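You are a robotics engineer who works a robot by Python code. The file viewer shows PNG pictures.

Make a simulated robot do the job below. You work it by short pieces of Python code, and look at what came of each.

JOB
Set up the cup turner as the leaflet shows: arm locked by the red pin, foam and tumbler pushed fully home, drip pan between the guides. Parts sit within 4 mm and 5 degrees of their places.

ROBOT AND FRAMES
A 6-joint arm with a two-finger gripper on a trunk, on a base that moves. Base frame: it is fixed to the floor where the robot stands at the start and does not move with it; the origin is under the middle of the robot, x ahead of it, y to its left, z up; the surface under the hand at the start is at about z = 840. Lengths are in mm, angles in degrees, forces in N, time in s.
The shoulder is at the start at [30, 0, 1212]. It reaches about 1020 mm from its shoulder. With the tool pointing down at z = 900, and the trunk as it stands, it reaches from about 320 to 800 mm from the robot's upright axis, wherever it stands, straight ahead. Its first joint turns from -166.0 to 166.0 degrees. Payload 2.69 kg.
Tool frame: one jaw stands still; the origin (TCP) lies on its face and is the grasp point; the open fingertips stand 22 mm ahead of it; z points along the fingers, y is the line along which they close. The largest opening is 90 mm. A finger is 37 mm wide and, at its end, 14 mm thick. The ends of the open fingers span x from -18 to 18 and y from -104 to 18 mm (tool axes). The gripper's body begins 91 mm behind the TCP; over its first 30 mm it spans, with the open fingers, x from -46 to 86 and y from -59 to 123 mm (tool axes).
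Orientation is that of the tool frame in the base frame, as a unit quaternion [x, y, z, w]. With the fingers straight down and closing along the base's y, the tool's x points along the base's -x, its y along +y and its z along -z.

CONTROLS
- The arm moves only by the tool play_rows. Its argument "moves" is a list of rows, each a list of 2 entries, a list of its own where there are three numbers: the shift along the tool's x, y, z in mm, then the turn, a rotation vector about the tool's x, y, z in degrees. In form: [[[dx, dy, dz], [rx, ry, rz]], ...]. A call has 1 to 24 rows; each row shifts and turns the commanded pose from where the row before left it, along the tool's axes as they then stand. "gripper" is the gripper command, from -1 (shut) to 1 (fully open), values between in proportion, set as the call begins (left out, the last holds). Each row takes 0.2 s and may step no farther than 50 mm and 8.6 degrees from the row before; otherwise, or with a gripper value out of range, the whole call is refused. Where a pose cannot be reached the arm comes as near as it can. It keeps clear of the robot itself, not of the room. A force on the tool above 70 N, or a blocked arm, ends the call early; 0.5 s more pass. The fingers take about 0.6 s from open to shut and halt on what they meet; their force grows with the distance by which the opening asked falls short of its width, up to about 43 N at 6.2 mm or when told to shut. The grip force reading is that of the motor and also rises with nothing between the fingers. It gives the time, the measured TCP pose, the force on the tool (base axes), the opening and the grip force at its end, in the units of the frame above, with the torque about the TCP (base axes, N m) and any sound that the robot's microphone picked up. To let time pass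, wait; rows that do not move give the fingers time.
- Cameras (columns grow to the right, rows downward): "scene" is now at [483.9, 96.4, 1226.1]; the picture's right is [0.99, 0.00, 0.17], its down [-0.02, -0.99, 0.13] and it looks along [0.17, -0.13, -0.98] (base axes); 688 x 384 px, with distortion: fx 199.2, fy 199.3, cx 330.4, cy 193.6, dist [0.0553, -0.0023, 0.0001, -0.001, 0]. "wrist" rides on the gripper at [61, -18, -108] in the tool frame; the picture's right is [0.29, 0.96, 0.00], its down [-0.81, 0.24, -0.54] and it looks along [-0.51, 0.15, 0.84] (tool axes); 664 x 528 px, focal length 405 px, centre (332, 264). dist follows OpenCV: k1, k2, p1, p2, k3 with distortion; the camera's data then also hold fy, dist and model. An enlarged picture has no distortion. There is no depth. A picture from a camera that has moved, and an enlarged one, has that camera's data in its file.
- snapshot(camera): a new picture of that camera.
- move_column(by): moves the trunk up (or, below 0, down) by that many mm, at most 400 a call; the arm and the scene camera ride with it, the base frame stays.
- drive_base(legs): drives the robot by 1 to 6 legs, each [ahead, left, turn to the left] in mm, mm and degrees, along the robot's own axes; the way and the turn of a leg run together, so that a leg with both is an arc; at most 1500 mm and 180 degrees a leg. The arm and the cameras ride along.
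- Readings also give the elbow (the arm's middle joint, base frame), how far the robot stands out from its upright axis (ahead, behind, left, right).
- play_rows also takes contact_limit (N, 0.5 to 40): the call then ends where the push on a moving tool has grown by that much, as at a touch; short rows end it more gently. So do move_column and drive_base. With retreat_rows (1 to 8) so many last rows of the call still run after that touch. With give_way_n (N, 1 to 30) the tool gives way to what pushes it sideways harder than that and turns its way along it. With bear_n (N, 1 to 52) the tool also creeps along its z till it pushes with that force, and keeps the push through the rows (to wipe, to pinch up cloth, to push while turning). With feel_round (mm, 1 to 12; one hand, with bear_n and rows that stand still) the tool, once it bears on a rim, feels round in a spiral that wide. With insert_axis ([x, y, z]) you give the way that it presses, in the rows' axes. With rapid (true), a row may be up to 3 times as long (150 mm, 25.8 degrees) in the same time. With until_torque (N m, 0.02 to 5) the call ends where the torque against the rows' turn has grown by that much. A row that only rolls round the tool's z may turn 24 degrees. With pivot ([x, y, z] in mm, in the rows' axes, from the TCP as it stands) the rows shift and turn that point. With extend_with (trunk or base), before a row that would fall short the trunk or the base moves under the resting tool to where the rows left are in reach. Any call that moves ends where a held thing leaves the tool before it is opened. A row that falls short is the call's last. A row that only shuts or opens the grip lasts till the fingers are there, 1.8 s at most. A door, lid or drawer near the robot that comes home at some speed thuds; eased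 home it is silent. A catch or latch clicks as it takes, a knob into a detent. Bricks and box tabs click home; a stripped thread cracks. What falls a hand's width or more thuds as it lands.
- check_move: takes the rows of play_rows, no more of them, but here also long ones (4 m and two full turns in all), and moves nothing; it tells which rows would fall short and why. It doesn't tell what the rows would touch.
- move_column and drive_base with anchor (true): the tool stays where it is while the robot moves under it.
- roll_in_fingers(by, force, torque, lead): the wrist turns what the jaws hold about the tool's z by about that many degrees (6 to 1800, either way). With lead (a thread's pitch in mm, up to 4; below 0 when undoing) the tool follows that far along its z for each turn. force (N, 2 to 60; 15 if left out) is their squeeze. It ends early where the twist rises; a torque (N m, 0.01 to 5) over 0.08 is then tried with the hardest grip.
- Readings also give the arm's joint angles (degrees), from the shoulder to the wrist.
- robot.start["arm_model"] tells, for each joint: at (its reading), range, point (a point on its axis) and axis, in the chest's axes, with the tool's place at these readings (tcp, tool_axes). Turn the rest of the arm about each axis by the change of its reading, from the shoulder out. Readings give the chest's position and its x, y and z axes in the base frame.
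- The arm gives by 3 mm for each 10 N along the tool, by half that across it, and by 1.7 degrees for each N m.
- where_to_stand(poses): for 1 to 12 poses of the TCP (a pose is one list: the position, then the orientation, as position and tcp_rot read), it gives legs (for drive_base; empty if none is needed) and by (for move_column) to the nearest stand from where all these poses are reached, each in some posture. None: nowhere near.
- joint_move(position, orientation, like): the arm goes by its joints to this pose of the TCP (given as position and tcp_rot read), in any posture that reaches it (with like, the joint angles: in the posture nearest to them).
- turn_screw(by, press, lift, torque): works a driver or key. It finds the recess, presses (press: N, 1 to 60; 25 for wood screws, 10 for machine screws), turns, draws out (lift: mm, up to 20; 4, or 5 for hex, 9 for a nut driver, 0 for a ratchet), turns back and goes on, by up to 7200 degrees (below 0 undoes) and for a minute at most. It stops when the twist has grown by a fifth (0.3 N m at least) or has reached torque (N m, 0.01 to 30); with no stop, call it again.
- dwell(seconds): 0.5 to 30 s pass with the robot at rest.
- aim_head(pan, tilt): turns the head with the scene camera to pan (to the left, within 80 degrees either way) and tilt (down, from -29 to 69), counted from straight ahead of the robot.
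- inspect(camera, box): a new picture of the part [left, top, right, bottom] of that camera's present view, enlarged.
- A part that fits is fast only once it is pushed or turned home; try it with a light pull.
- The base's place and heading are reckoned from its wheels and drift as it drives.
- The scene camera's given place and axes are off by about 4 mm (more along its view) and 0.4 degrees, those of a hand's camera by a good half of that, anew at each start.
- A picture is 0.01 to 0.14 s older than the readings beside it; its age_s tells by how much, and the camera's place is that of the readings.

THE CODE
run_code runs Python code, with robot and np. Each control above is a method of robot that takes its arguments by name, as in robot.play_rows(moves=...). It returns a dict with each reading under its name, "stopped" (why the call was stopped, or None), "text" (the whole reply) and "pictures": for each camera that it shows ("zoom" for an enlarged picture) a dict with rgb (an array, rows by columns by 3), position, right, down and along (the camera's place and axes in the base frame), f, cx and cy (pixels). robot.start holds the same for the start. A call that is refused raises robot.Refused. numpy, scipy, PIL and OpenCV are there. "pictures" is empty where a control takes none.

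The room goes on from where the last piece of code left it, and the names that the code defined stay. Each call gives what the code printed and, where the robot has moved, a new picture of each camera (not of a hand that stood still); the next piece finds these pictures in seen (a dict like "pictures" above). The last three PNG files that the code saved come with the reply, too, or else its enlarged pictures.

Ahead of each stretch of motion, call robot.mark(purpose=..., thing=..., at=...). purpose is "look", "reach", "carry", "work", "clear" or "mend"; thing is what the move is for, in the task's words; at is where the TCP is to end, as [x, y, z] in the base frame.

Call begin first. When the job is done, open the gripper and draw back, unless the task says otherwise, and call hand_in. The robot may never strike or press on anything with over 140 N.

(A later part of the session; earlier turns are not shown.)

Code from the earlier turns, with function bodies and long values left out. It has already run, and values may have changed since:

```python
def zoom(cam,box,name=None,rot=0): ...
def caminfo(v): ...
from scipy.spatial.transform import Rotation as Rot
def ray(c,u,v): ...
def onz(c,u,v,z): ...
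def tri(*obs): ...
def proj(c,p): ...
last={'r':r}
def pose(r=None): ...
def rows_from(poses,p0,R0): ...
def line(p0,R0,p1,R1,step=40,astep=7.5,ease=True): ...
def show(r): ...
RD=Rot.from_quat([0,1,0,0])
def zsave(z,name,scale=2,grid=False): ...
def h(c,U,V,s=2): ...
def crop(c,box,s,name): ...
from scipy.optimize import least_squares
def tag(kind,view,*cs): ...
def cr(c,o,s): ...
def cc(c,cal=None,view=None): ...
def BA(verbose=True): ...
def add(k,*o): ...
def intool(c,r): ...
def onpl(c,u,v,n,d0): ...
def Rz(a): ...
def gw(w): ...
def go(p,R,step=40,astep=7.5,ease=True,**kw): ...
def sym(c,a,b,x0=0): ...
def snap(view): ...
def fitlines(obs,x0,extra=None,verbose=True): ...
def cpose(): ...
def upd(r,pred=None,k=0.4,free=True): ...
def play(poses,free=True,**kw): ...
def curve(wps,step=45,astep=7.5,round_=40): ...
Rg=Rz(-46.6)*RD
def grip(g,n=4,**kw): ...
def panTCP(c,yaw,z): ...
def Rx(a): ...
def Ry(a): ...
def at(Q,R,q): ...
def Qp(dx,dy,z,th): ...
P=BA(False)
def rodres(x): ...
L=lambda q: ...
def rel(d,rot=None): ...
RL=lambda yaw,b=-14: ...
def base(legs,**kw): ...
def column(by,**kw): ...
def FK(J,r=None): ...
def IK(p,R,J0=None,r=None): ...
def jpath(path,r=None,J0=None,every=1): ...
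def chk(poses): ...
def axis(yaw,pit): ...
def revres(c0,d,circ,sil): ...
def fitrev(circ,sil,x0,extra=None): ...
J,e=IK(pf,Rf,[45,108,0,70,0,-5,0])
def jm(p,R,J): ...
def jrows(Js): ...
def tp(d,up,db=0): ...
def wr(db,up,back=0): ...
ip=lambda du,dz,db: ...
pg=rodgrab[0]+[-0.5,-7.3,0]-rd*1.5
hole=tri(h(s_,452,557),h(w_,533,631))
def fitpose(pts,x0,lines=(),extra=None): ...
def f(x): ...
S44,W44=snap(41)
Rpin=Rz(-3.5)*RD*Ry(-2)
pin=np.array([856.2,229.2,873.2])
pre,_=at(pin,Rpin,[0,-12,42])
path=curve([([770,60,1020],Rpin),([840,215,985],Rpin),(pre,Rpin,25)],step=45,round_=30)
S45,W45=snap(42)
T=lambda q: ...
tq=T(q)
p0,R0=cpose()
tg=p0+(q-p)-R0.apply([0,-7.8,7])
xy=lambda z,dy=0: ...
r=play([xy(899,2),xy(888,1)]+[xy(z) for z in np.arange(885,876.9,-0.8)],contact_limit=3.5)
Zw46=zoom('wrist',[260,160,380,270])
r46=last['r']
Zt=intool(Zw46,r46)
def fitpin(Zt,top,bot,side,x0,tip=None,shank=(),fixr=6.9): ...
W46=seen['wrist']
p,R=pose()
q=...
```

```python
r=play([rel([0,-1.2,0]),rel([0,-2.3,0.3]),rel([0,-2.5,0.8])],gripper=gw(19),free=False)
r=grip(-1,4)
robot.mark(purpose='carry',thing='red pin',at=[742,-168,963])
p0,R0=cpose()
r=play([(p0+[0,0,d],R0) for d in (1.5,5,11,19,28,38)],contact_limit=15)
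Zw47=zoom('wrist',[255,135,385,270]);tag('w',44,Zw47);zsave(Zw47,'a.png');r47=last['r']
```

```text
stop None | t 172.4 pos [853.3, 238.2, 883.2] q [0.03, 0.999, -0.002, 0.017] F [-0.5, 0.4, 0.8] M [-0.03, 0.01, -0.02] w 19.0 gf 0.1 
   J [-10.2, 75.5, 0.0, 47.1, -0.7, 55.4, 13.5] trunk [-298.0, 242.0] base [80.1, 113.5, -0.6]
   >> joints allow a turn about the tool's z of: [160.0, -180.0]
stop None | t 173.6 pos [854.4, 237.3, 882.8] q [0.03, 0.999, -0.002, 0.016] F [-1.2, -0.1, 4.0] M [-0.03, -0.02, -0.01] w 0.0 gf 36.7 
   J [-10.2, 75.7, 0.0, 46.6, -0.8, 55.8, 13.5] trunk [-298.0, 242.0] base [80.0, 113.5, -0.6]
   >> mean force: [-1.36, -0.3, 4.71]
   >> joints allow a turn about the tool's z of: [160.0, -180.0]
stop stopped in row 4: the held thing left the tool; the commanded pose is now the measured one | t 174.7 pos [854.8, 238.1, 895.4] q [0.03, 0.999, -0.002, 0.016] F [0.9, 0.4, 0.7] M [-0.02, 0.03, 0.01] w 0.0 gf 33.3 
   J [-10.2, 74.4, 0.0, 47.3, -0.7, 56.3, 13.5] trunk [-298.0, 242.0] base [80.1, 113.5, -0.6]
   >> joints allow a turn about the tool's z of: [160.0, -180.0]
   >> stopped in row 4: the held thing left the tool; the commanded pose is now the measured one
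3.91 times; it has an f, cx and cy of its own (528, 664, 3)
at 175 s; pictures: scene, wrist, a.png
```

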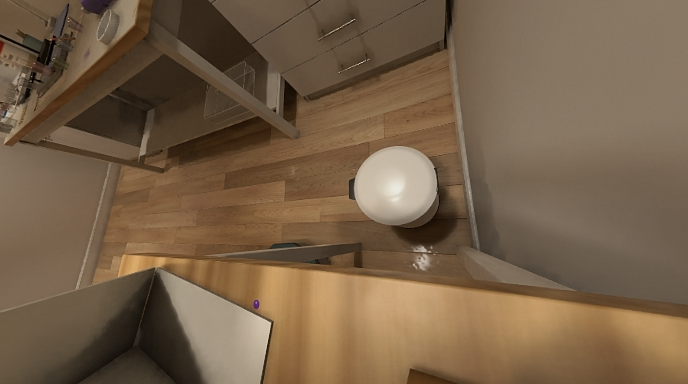

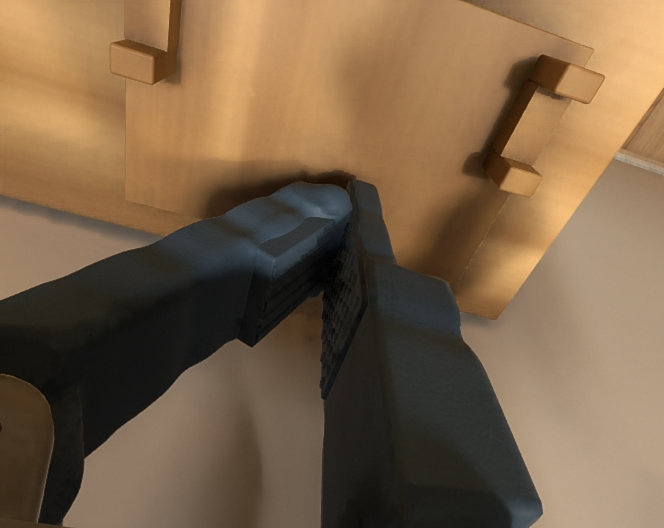

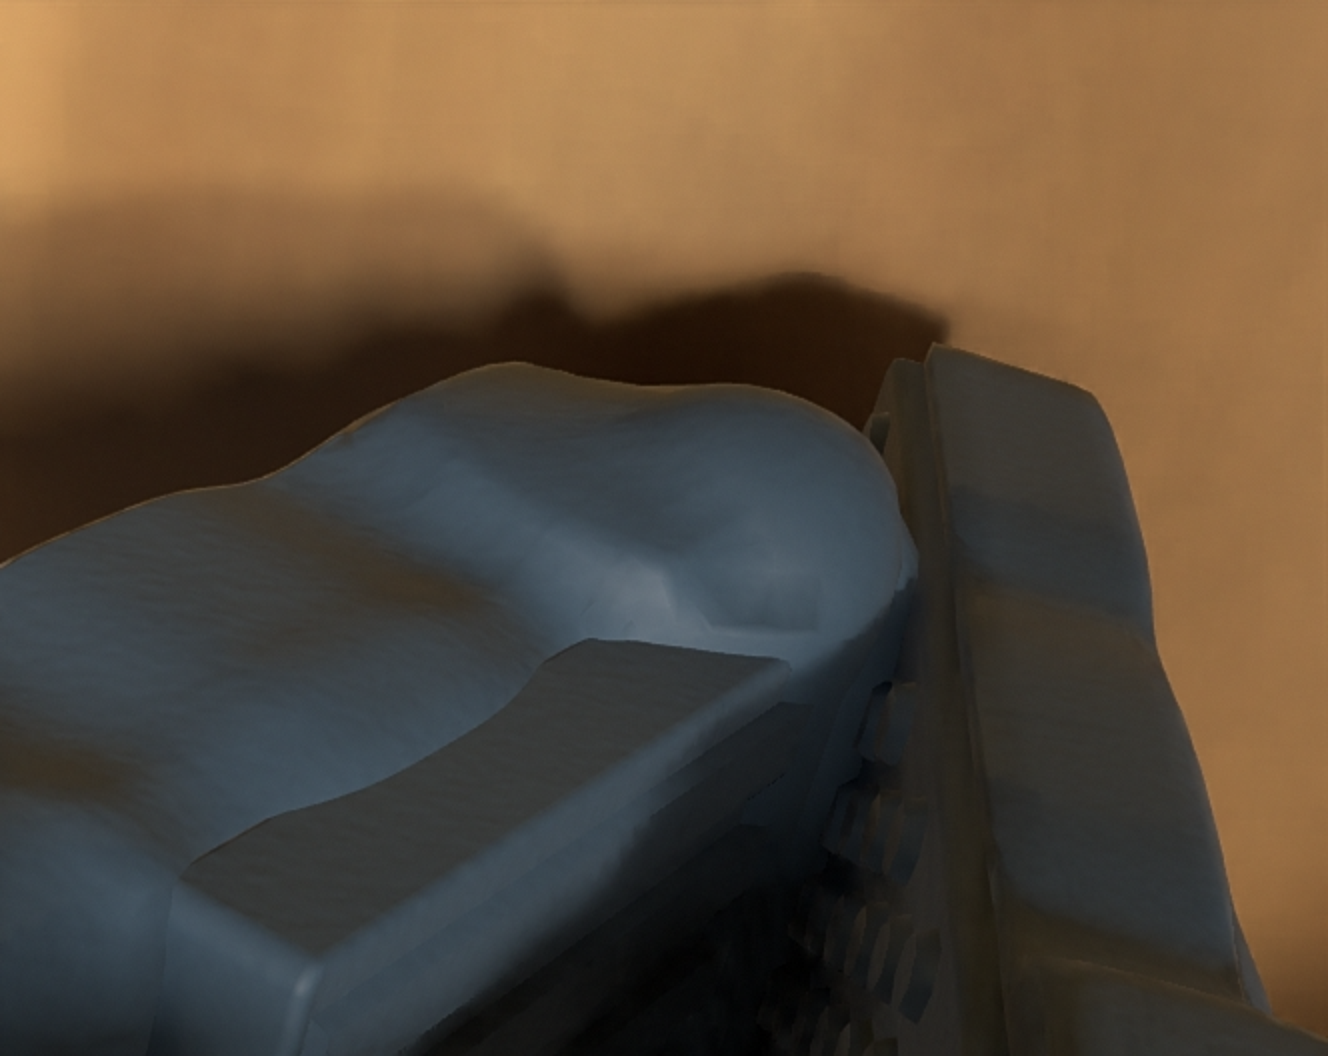

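```python
robot.mark(purpose='mend',thing='red pin',at=[847,229,880])
p0,R0=cpose()
r=play([(p0+[0,0,8],R0),(p0+[0,2,30],R0),(p0+[-5,10,65],R0),(p0+[-12,22,95],R0),(p0+[-16,30,110],R0)],gripper=gw(24))
S48,W48=snap(45);r48=last['r']
Zw48=zoom('wrist',[200,80,460,260]);tag('w',45,Zw48);zsave(Zw48,'a.png')
def RH(psi,lam):
    z=Rz(psi).apply([np.sin(np.radians(lam)),0,-np.cos(np.radians(lam))]);y=Rz(psi).apply([0,-1,0]);return Rot.from_matrix(np.array([np.cross(y,z),y,z]).T)
def fake(dx,dy,dz):
    q=dict(last['r']);q['chest position']=list(np.array(q['chest position'])+[dx,dy,dz]);return q
for J0 in ([0,60,0,50,90,-90,0],[0,60,0,50,-90,90,0],[0,60,0,50,90,90,0],[0,60,0,50,-90,-90,0]):
    print(IK(np.array([847,229,880]),RH(-95,76),J0,fake(0,330,-190)))
for J0 in ([0,60,0,110,0,-70,170],[0,60,0,110,0,-70,-170],[0,60,0,110,160,70,0]):
    print(IK(np.array([742,-182,975]),RH(3,76),J0,fake(-20,-260,0)),IK(np.array([742,-182,975]),RH(3,76),J0,fake(-20,-160,0)))
```

```text
stop None | t 176.2 pos [838.3, 269.0, 1006.2] q [0.03, 0.999, -0.003, 0.015] F [0.2, 0.2, 0.3] M [0.01, 0.04, -0.01] w 24.0 gf 0.0 
   J [-12.9, 62.8, 0.0, 53.7, -0.9, 61.6, 16.1] trunk [-298.0, 242.0] base [80.0, 113.5, -0.6]
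   >> joints allow a turn about the tool's z of: [150.0, -180.0]
2.55 times; it has an f, cx and cy of its own (528, 664, 3)
(array([ -1.52,  78.36,   0.  ,  39.75, 105.13, -88.43, 118.73]), np.float64(0.00016071968548924824))
(array([ -1.52,  78.33,   0.  ,  39.82, -74.88,  88.43, -61.23]), np.float64(0.0001633776572134975))
(array([ -1.52,  78.33,   0.  ,  39.82, -74.88,  88.43, -61.23]), np.float64(0.00016963514293160843))
(array([ -1.52,  78.33,   0.  ,  39.82, -74.88,  88.43, -61.23]), np.float64(0.00033260637880544013))
(array([  6.38,  58.5 ,   0.  , 119.12, -10.14, -73.77, 180.48]), np.float64(2.2190106983574624e-05)) (array([ 19.27,  59.11,   0.  , 115.18, -23.59, -70.86, 182.39]), np.float64(4.685992540039747e-05))
(array([   6.38,   58.5 ,    0.  ,  119.12,  -10.14,  -73.77, -179.52]), np.float64(1.9023884890207743e-05)) (array([  19.27,   59.11,    0.  ,  115.18,  -23.59,  -70.86, -177.61]), np.float64(3.949066988560301e-05))
(array([  6.38,  58.48,   0.  , 119.12, 169.84,  73.76,   0.48]), np.float64(1.4022516786739743e-05)) (array([ 19.27,  59.1 ,   0.  , 115.17, 156.4 ,  70.86,   2.41]), np.float64(1.7038613221805473e-05))
at 176 s; pictures: scene, wrist, a.png
```

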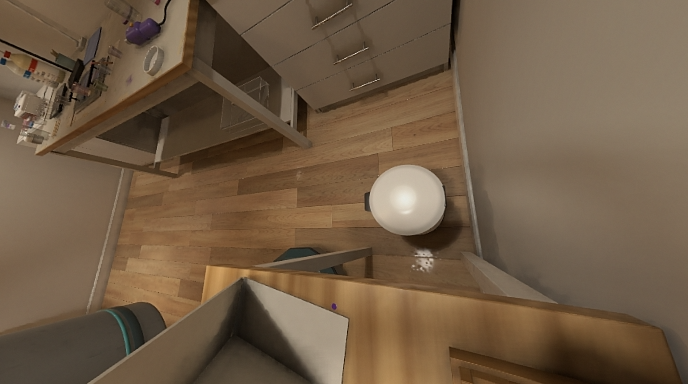

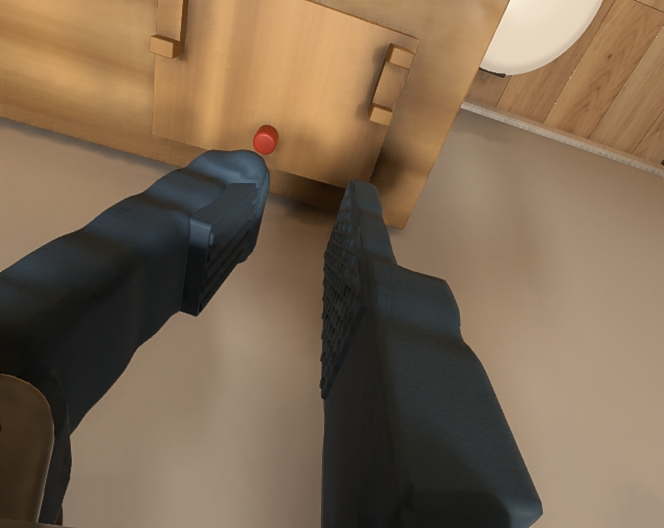

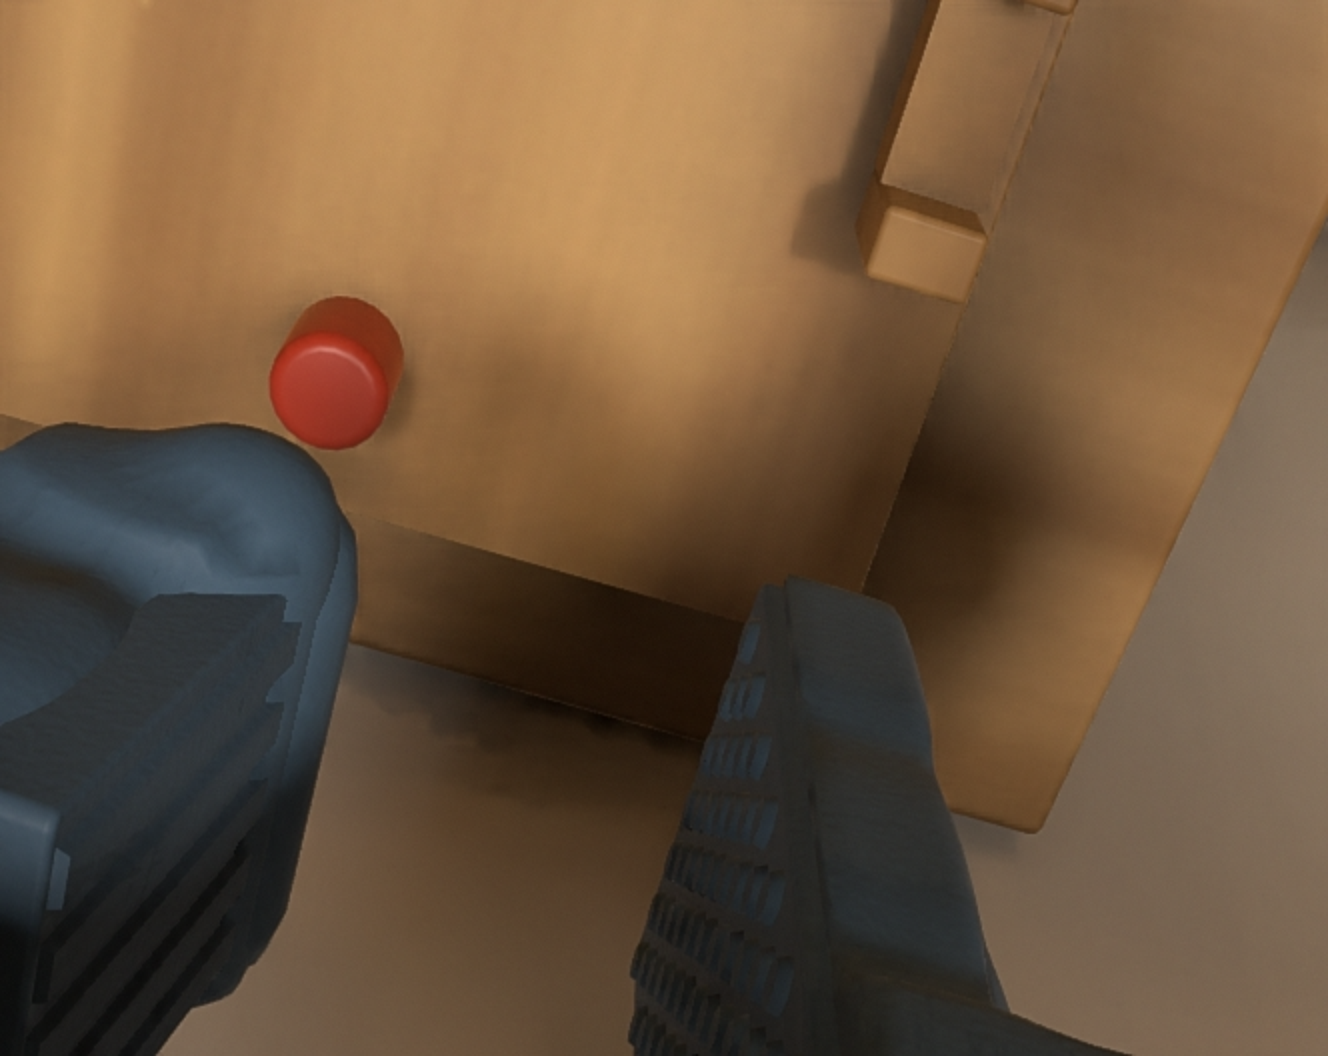

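```python
import inspect as _i
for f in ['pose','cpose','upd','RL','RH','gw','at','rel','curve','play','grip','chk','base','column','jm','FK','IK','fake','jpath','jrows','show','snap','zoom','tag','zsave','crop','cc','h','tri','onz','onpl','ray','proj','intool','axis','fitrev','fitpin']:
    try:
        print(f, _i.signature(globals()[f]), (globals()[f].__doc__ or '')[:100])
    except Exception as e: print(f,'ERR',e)
S,W=snap(46)
zsave(S,'s46.png'); zsave(W,'w46.png')
print(last['r']['text'])
print({k:np.round(v,1) for k,v in P.items()})
```

```text
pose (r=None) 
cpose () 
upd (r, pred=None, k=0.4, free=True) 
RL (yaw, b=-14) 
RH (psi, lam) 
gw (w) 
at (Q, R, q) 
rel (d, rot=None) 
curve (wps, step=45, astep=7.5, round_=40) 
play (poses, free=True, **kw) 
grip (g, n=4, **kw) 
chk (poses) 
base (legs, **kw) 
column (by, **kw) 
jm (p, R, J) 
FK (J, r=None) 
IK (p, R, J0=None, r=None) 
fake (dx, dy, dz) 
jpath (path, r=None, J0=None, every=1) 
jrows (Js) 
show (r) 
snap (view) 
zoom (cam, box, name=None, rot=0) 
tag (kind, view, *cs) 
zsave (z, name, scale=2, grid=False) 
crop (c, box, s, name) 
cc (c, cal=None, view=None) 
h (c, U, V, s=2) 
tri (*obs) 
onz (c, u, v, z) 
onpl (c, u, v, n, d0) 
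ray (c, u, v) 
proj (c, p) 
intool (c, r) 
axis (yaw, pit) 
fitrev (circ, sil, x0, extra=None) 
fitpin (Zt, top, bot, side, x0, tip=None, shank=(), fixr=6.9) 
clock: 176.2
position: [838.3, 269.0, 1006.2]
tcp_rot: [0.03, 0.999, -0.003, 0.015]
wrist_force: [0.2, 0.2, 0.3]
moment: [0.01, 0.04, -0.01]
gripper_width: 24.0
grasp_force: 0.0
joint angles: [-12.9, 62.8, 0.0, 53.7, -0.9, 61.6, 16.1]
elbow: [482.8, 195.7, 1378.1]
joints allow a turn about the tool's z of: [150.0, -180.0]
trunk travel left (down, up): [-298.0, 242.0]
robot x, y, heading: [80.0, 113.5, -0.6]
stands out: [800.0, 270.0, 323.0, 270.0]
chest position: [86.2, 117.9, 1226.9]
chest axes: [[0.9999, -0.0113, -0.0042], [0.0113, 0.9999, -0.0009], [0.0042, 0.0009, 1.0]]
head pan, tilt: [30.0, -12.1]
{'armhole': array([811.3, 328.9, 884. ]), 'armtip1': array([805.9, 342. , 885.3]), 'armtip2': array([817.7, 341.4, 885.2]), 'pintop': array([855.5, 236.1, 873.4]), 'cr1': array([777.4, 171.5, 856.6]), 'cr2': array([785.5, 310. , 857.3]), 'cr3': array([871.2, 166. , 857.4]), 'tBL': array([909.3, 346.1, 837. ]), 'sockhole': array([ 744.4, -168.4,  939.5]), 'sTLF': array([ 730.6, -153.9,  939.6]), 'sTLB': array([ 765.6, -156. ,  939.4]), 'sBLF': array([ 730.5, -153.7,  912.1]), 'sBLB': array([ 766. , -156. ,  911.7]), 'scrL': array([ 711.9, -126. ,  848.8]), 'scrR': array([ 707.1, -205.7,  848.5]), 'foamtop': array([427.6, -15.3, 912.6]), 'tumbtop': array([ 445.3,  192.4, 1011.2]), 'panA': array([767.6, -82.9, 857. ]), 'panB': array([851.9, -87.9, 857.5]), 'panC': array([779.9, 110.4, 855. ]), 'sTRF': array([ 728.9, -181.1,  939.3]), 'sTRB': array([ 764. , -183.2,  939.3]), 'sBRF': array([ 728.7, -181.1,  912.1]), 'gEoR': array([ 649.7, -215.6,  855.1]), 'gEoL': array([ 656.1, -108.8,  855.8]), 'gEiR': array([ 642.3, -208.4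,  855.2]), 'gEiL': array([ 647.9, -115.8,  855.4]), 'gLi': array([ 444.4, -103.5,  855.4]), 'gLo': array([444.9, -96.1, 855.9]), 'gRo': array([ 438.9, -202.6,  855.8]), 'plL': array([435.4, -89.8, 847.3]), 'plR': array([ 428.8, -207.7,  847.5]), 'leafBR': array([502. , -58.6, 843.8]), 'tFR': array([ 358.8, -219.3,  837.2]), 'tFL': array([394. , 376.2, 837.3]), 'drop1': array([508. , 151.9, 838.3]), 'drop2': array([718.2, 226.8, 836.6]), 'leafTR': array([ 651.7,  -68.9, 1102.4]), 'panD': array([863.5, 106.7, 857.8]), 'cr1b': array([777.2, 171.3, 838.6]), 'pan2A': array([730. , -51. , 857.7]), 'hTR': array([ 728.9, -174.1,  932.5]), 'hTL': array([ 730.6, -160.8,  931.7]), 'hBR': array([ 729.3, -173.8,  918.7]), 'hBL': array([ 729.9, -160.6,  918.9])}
at 176 s; pictures: s46.png, w46.png
```

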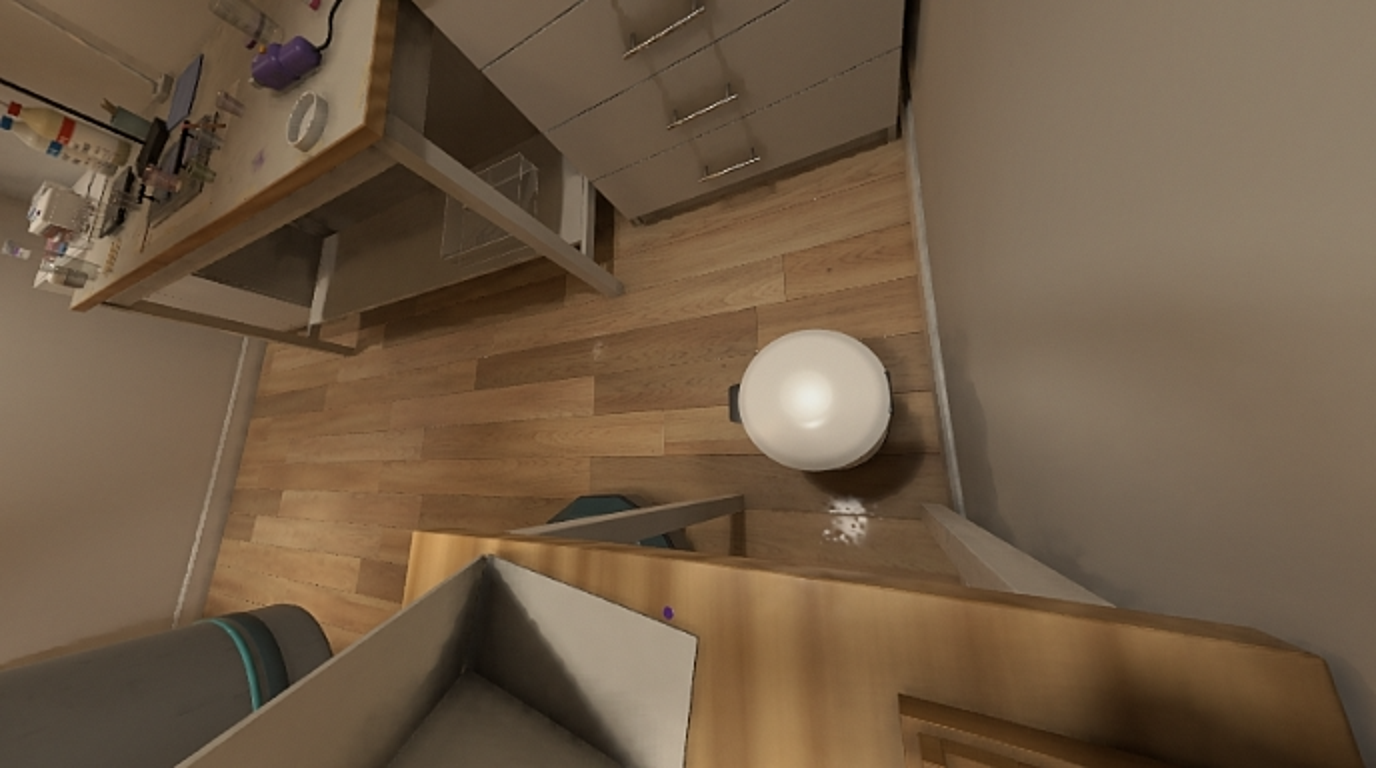

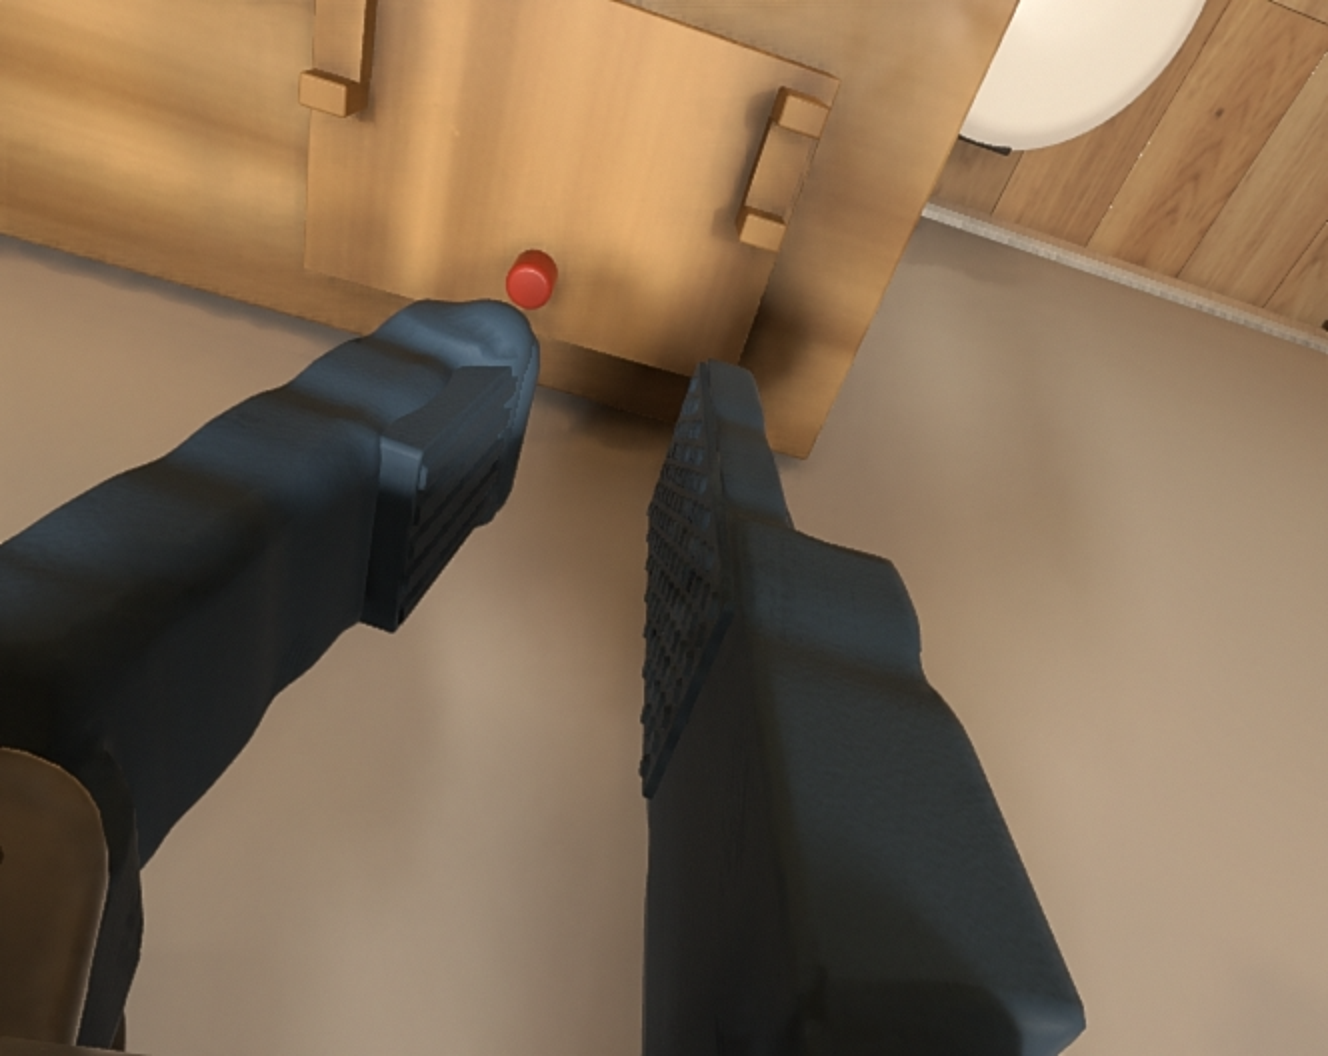

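```python
r=last['r']
p0,R0=cpose()
print(p0,np.round(R0,3))
pin=np.array([854,230,872.4])
Rg=RH(-95,76); print(np.round(Rg,3))
# pin top at tool (x?, -7, 0)
def xtop(lam,z,hh=15.8): 
    l=np.radians(lam); return (hh-(23-z)*np.cos(l))/np.sin(l)-18
print(xtop(76,0),xtop(78,0),xtop(80,0))
pg,_=at(pin,Rg,[xtop(76,0),-7,0]); print(pg)
rf=fake(0,330,-190)
J=IK(pg,Rg,[-1.5,78,0,40,-75,88,-61],rf); print(J)
hole=np.array([741.7,-174.9,938.6])
for psi in (-3.7,3):
  Ri=RH(psi,76)
  pi_,_=at(hole+[0,0,26],Ri,[xtop(76,0),-7,0])
  for dx,dy,dz in [(-30,-490,0),(-30,-520,0),(-30,-560,0),(-100,-560,0),(-100,-560,100),(-200,-600,0),(-200,-500,0)]:
    print(psi,dx,dy,dz,IK(pi_,Ri,[-22,59,0,115,-156,71,-2],fake(dx,dy,dz)))
import os; print(sorted(os.listdir('.'))[:200])
```

```text
Traceback (most recent call last):
  File "code101", line 3, in <module>
    print(p0,np.round(R0,3))
             ~~~~~~~~^^^^^^
TypeError: Argument 'other' has incorrect type (expected scipy.spatial.transform._rotation.Rotation, got float)
at 176 s; pictures: none, as the robot has not moved
```

```python
r=last['r']
p0,R0=cpose()
print(p0,np.round(R0.as_matrix(),3))
pin=np.array([854,230,872.4])
Rg=RH(-95,76); print(np.round(Rg.as_matrix(),3))
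def xtop(lam,z,hh=15.8): 
    l=np.radians(lam); return (hh-(23-z)*np.cos(l))/np.sin(l)-18
print(xtop(76,0),xtop(78,0),xtop(80,0))
pg,_=at(pin,Rg,[xtop(76,0),-7,0]); print(pg)
rf=fake(0,330,-190)
J=IK(pg,Rg,[-1.5,78,0,40,-75,88,-61],rf); print(J)
hole=np.array([741.7,-174.9,938.6])
for psi in (-3.7,3):
  Ri=RH(psi,76)
  pi_,_=at(hole+[0,0,26],Ri,[xtop(76,0),-7,0])
  for dx,dy,dz in [(-30,-490,0),(-30,-520,0),(-30,-560,0),(-100,-560,0),(-100,-560,100),(-200,-600,0),(-200,-500,0)]:
    print(psi,dx,dy,dz,IK(pi_,Ri,[-22,59,0,115,-156,71,-2],fake(dx,dy,dz)))
import os; print(sorted(os.listdir('.'))[:200])
```

```text
[ 838.6   268.46 1005.72] [[-1.    0.06  0.03]
 [ 0.06  1.   -0.01]
 [-0.03 -0.   -1.  ]]
[[-0.02 -1.   -0.09]
 [-0.24  0.09 -0.97]
 [ 0.97  0.   -0.24]]
-7.450848721664764 -6.735819519543048 -6.011780088499924
[846.87 228.81 879.63]
(array([ -1.5 ,  78.33,   0.  ,  39.87, -74.89,  88.4 , -61.18]), np.float64(1.558959189760932e-06))
-3.7 -30 -490 0 (array([ -26.2 ,   60.56,    0.  ,  109.5 , -149.13,   67.51,   -5.17]), np.float64(1.6834765606776254e-05))
-3.7 -30 -520 0 (array([ -29.37,   61.12,    0.  ,  107.02, -145.36,   66.21,   -6.85]), np.float64(2.6246935198277274e-05))
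-3.7 -30 -560 0 (array([ -33.31,   62.06,    0.  ,  103.2 , -140.39,   64.47,   -9.55]), np.float64(3.980771307078707e-05))
-3.7 -100 -560 0 (array([ -29.51,   65.64,    0.  ,   91.  , -141.49,   57.  ,  -14.67]), np.float64(5.8856903450155216e-05))
-3.7 -100 -560 100 (array([ -29.51,   78.6 ,    0.  ,   81.38, -142.75,   59.63,  -12.26]), np.float64(6.998065651920309e-05))
-3.7 -200 -600 0 (array([ -28.39,   75.82,    0.  ,   63.38, -132.9 ,   43.7 ,  -29.48]), np.float64(0.00016500524544429658))
-3.7 -200 -500 0 (array([ -20.4 ,   71.23,    0.  ,   75.12, -147.6 ,   46.11,  -17.75]), np.float64(8.807188097150917e-05))
3 -30 -490 0 (array([ -23.19,   60.17,    0.  ,  111.34, -159.54,   68.15,   -3.  ]), np.float64(5.599536844145583e-06))
3 -30 -520 0 (array([ -26.51,   60.63,    0.  ,  109.14, -155.78,   66.75,   -4.25]), np.float64(9.746002214072653e-06))
3 -30 -560 0 (array([ -30.67,   61.43,    0.  ,  105.71, -150.84,   64.77,   -6.36]), np.float64(2.1295727725543785e-05))
3 -100 -560 0 (array([ -27.07,   64.84,    0.  ,   93.53, -152.46,   56.54,  -10.06]), np.float64(3.847954707640451e-05))
3 -100 -560 100 (array([ -27.07,   77.85,    0.  ,   84.02, -153.46,   59.66,   -8.18]), np.float64(5.096543711920093e-05))
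3 -200 -600 0 (array([ -26.32,   74.39,    0.  ,   66.94, -145.76,   41.67,  -21.18]), np.float64(0.00012108934002343308))
3 -200 -500 0 (array([ -18.09,   70.45,    0.  ,   77.19, -160.04,   45.11,  -10.8 ]), np.float64(6.687251195770632e-05))
['.link', '.mark', '.new', '.shown', 'a.png', 'b.png', 'c.png', 'now.json', 'pics', 'printed.txt', 's46.png', 'w46.png']
at 176 s; pictures: none, as the robot has not moved
```

```python
robot.mark(purpose='reach',thing='red pin',at=[847,229,880])
r=robot.aim_head(pan=35,tilt=10); upd(r,cpose())
r=base([[-3,330,0]]); show(r)
r=column(-190); show(r)
S,W=snap(47); zsave(S,'a.png'); zsave(W,'b.png')
```

```text
stop None | t 180.0 pos [839.8, 596.1, 1006.5] q [0.035, 0.999, -0.003, 0.015] F [0.1, 0.9, -0.6] M [0.03, 0.01, 0.0] w 24.0 gf 0.1 
   J [-12.8, 62.8, 0.0, 53.6, -0.8, 61.7, 16.1] trunk [-298.0, 242.0] base [79.0, 451.0, -1.3]
stop None | t 180.0 pos [839.8, 596.1, 1006.5] q [0.035, 0.999, -0.003, 0.015] F [0.1, 0.9, -0.6] M [0.03, 0.01, 0.0] w 24.0 gf 0.1 
   J [-12.8, 62.8, 0.0, 53.6, -0.8, 61.7, 16.1] trunk [-298.0, 242.0] base [79.0, 451.0, -1.3]
stop None | t 182.8 pos [838.3, 594.5, 818.0] q [0.035, 0.999, -0.003, 0.015] F [-0.2, 0.5, 0.9] M [-0.01, -0.02, -0.03] w 24.0 gf 0.0 
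   J [-12.8, 62.9, 0.0, 53.5, -0.8, 61.7, 16.0] trunk [-108.0, 432.0] base [79.0, 450.7, -1.3]
stop None | t 182.8 pos [838.3, 594.5, 818.0] q [0.035, 0.999, -0.003, 0.015] F [-0.2, 0.5, 0.9] M [-0.01, -0.02, -0.03] w 24.0 gf 0.0 
   J [-12.8, 62.9, 0.0, 53.5, -0.8, 61.7, 16.0] trunk [-108.0, 432.0] base [79.0, 450.7, -1.3]
at 183 s; pictures: scene, wrist, a.png, b.png
```

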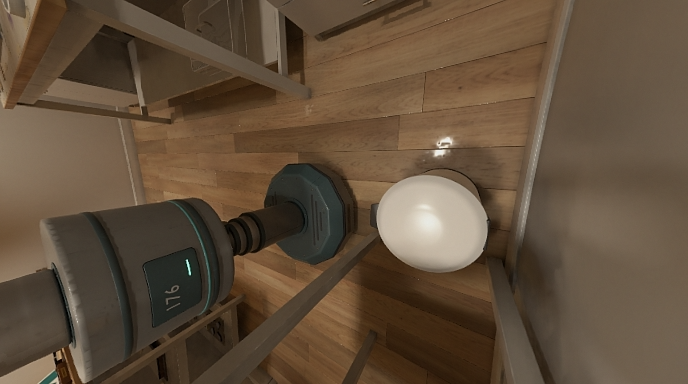

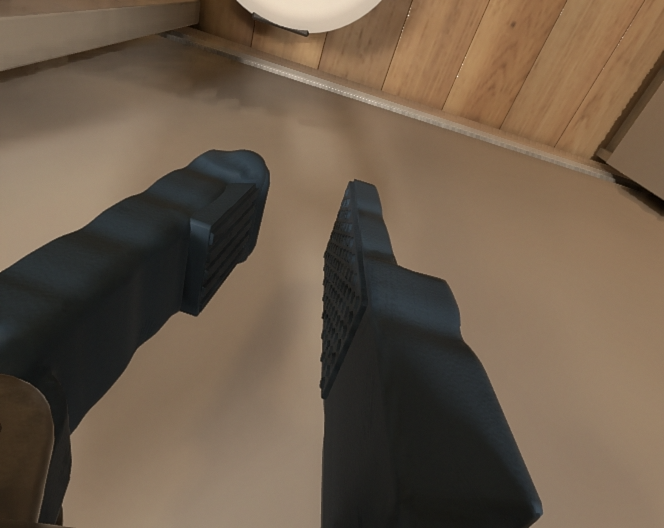

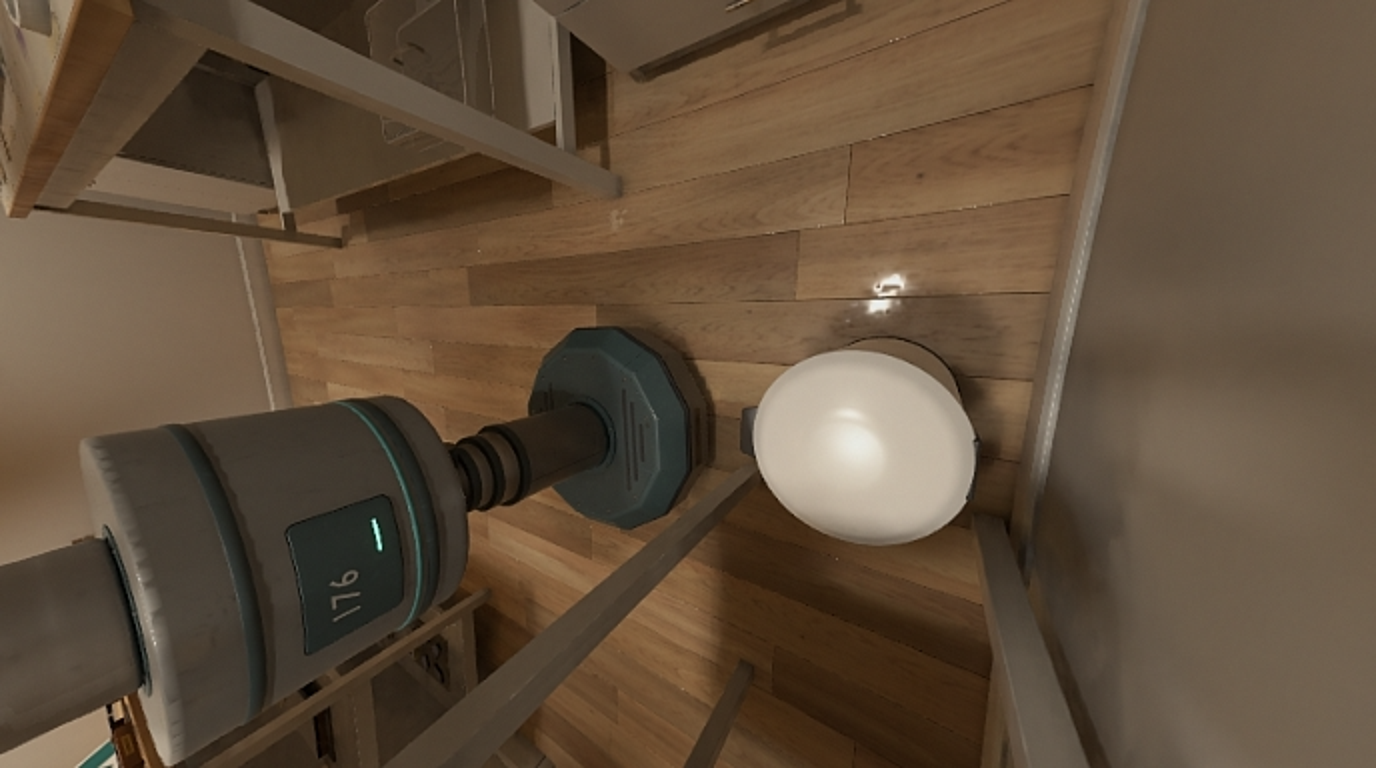

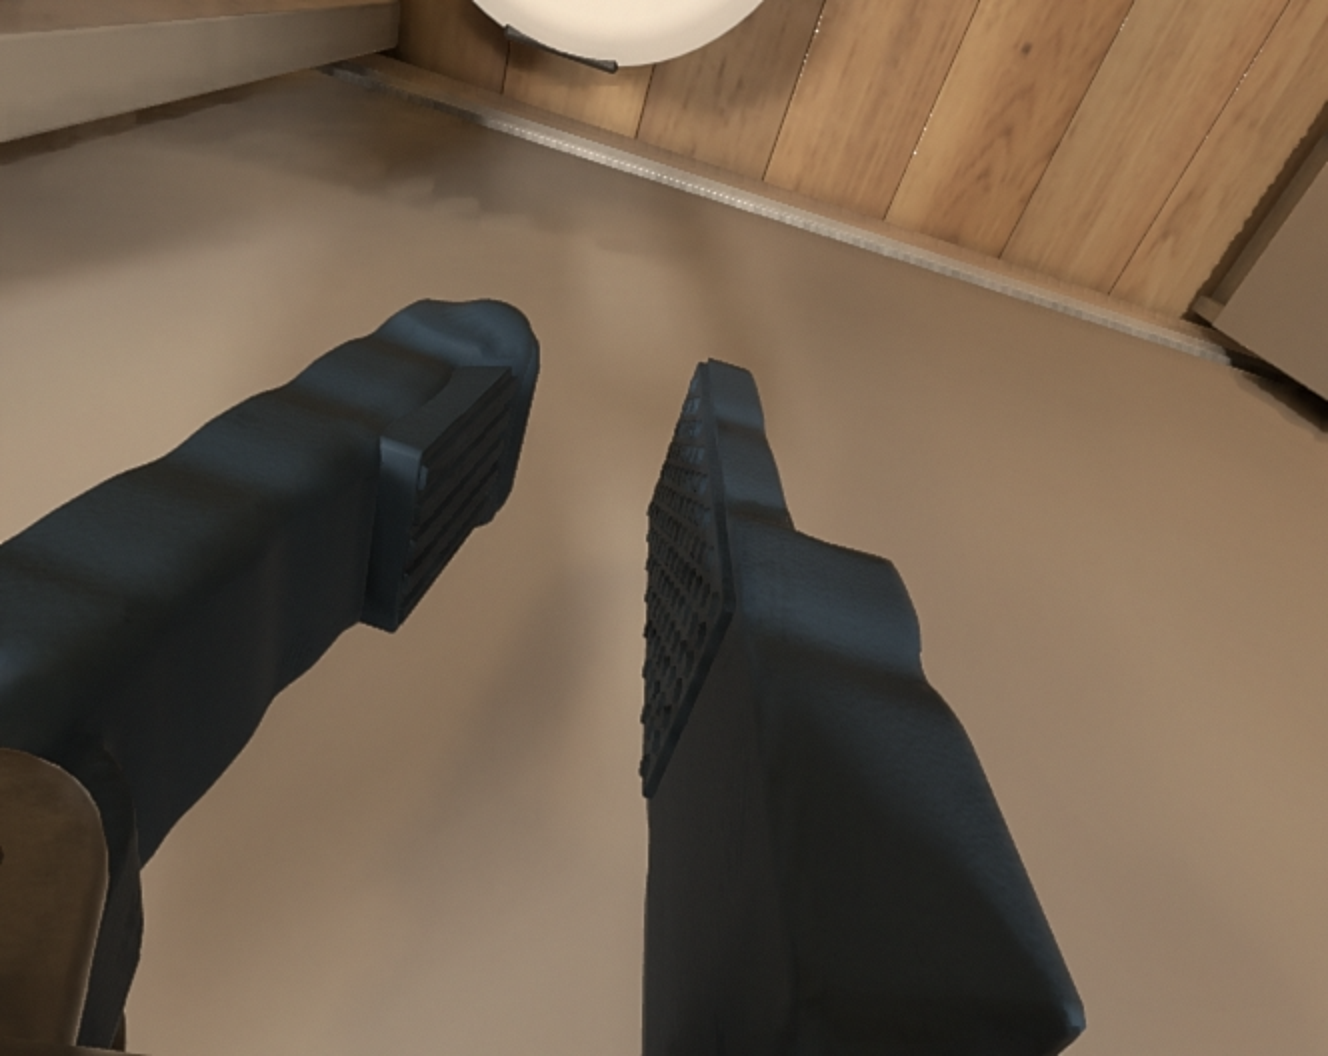

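```python
import itertools
def boxpts(xr,yr,zr,n=4):
    return np.array(list(itertools.product(np.linspace(*xr,n),np.linspace(*yr,n),np.linspace(*zr,n))))
def handpts(pan=0,tilt=25,w=24):
    hy=115+(25-tilt)*1.35
    hx=(-45+min(0,pan)*1.43, 45+max(0,pan)*1.43)
    return {'fixed':boxpts((-18,18),(0,14),(-25,23)),'fixed2':boxpts((-18,18),(0,22),(-91,-25)),
      'moving':np.vstack([boxpts((-18,18),(-w-16,-w),(-20,22)),boxpts((-18,18),(-max(59,w+10),-30),(-91,-20))]),
      'body':boxpts((-47,47),(-59,47),(-238,-91)),'wcam':boxpts((47,86),(-45,10),(-140,-91)),
      'head':boxpts(hx,(47,hy),(-190,-65))}
def bounds(path,**k):
    H=handpts(**k)
    for i,(p,R) in enumerate(path):
        A=np.vstack([p+R.apply(v) for v in H.values()])
        yield i,A
p0,R0=cpose()
Rp=RH(-92,70); pp=np.array([830,305,935.])
from scipy.spatial.transform import Rotation as Rot, Slerp
def mid(Ra,Rb,t): return Ra*Rot.from_rotvec((Ra.inv()*Rb).as_rotvec()*t)
path=curve([(np.array([826,440,885.]),mid(R0,Rp,0.55)),(pp,Rp)])
for i,A in bounds(path,pan=35,tilt=10):
    wall=916+(A[:,1]-230)*0.061-A[:,0]
    m=A[:,1]<365
    print(i,np.round(path[i][0]),'wall',round(wall.min()),'tab',round(A[m,2].min()-838) if m.any() else None,'minx',round(A[:,0].min()))
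jpath(path,every=3); print(chk(path))
```

```text
0 [838. 585. 822.] wall 51 tab None minx 744
1 [836. 566. 830.] wall 32 tab None minx 736
2 [835. 548. 838.] wall 15 tab None minx 726
3 [833. 529. 846.] wall 1 tab None minx 717
4 [832. 510. 855.] wall -10 tab None minx 709
5 [830. 492. 863.] wall -18 tab None minx 702
6 [829. 473. 871.] wall -24 tab None minx 695
7 [827. 454. 879.] wall -26 tab None minx 689
8 [826. 435. 887.] wall -26 tab None minx 685
9 [827. 415. 894.] wall -24 tab None minx 684
10 [827. 395. 902.] wall -19 tab 54 minx 683
11 [828. 375. 909.] wall -11 tab 49 minx 684
12 [829. 355. 916.] wall 0 tab 50 minx 686
13 [829. 335. 924.] wall 13 tab 58 minx 689
14 [830. 315. 931.] wall 29 tab 68 minx 693
15 [830. 305. 935.] wall 32 tab 72 minx 696
0 [838. 585. 822.] [-13.  65.   0.  49.  -2.  66.  14.] 0.0
3 [833. 529. 846.] [-11.  73.   0.  29. -12.  90.  -3.] 0.0
6 [829. 473. 871.] [-11.  82.   0.  12. -26. 106. -24.] 5.5
9 [827. 415. 894.] [-11.  83.   0.  12. -42. 108. -45.] 2.6
12 [829. 355. 916.] [ -9.  72.   0.  37. -55.  96. -54.] 0.0
15 [830. 305. 935.] [ -7.  66.   0.  54. -69.  87. -59.] 0.0
would fall short: row 6, 7 (row 6: the arm is stretched; short by 8.0 mm and 3.0 degrees; another posture of the arm reaches the last pose; with extend_with the robot looks for a place from which the rows are in reach)
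False
at 183 s; pictures: scene, wrist
```

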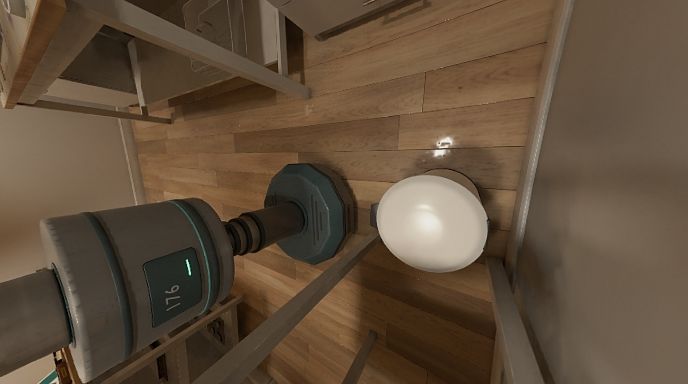

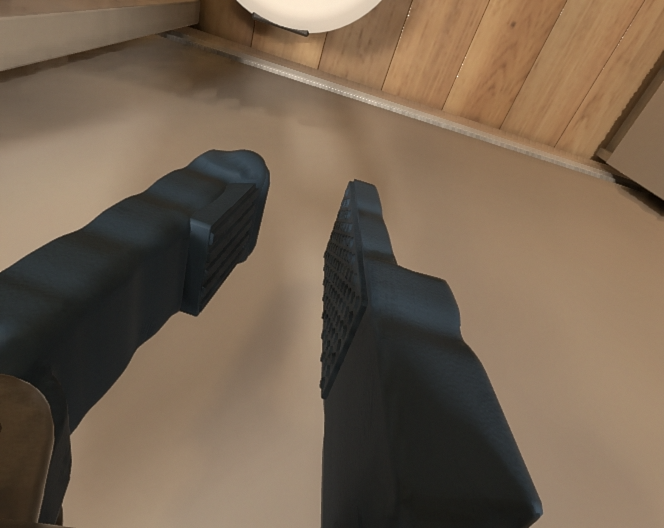

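```python
def swing(Ra,Rb,t):
    # z axis along great circle, roll spread evenly
    za,zb=Ra.apply([0,0,1]),Rb.apply([0,0,1])
    ax=np.cross(za,zb); n=np.linalg.norm(ax); ang=np.arctan2(n,za@zb); ax=ax/max(n,1e-9)
    Rs=Rot.from_rotvec(ax*ang)*Ra
    roll=(Rs.inv()*Rb).as_rotvec()[2]
    return Rot.from_rotvec(ax*ang*t)*Ra*Rot.from_rotvec([0,0,roll*t])
wps=[]
for t in (0.25,0.5,0.75,1):
    p=p0+(pp-p0)*t+np.array([-14,0,-4])*np.sin(np.pi*t)
    wps.append((p,swing(R0,Rp,t)))
path=curve(wps)
for i,A in bounds(path,pan=35,tilt=10):
    wall=916+(A[:,1]-230)*0.061-A[:,0]
    m=A[:,1]<365
    print(i,np.round(path[i][0]),'wall',round(wall.min()),'tab',round(A[m,2].min()-838) if m.any() else None,'minx',round(A[:,0].min()))
jpath(path,every=3); print(chk(path))
```

```text
0 [837. 585. 821.] wall 54 tab None minx 739
1 [834. 567. 828.] wall 49 tab None minx 727
2 [831. 549. 835.] wall 47 tab None minx 712
3 [828. 531. 841.] wall 45 tab None minx 697
4 [826. 513. 848.] wall 42 tab None minx 686
5 [824. 495. 855.] wall 39 tab None minx 678
6 [822. 477. 862.] wall 37 tab None minx 669
7 [821. 459. 869.] wall 37 tab None minx 662
8 [821. 441. 876.] wall 35 tab None minx 658
9 [821. 423. 884.] wall 33 tab None minx 658
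10 [821. 405. 892.] wall 32 tab 62 minx 658
11 [822. 386. 899.] wall 32 tab 53 minx 660
12 [823. 368. 907.] wall 32 tab 38 minx 664
13 [825. 350. 915.] wall 31 tab 47 minx 672
14 [827. 332. 923.] wall 31 tab 57 minx 681
15 [829. 314. 931.] wall 33 tab 67 minx 691
16 [830. 305. 935.] wall 32 tab 72 minx 696
0 [837. 585. 821.] [-13.  63.   0.  52.  -3.  64.  14.] 0.0
3 [828. 531. 841.] [-13.  61.   0.  54. -17.  68.   2.] 0.0
6 [822. 477. 862.] [-12.  61.   0.  55. -29.  73. -11.] 0.0
9 [821. 423. 884.] [-12.  62.   0.  55. -42.  78. -25.] 0.0
12 [823. 368. 907.] [-10.  63.   0.  55. -54.  82. -40.] 0.0
15 [829. 314. 931.] [ -8.  66.   0.  54. -66.  87. -57.] 0.0
16 [830. 305. 935.] [ -7.  66.   0.  54. -69.  87. -59.] 0.0
every row is in reach
True
at 183 s; pictures: scene, wrist
```

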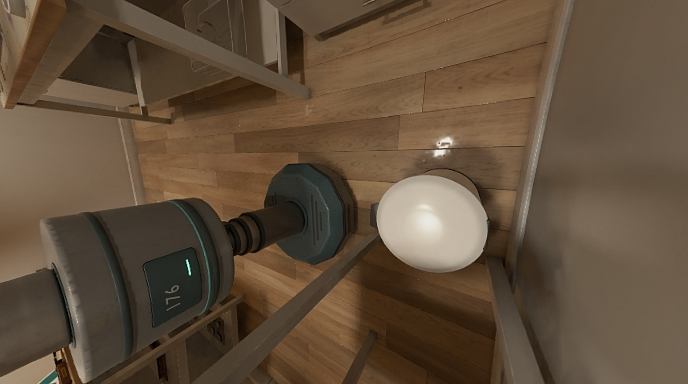

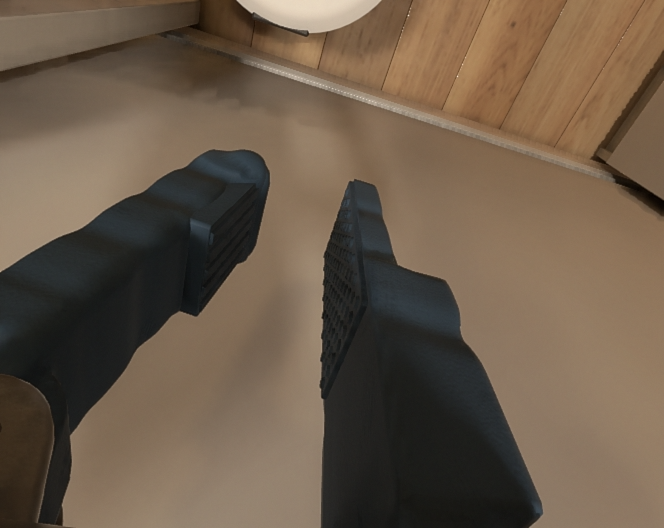

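```python
if chk(path):
    r=play(path,gripper=gw(28))
S48,W48=snap(48); zsave(S48,'a.png'); zsave(W48,'b.png')
print(proj(cc(W48),pin),proj(cc(S48),pin))
```

```text
every row is in reach
stop None | t 187.3 pos [829.8, 306.9, 933.7] q [-0.569, 0.589, -0.399, -0.413] F [0.2, -0.1, -0.5] M [0.03, 0.04, -0.03] w 28.1 gf 0.1 
   J [-7.6, 65.2, 0.0, 55.2, -68.5, 86.9, -58.5] trunk [-108.0, 432.0] base [79.0, 450.7, -1.3]
   >> joints allow a turn about the tool's z of: [230.0, -110.0]
[265.85 199.06] [701.02 418.94]
at 187 s; pictures: scene, wrist, a.png, b.png
```

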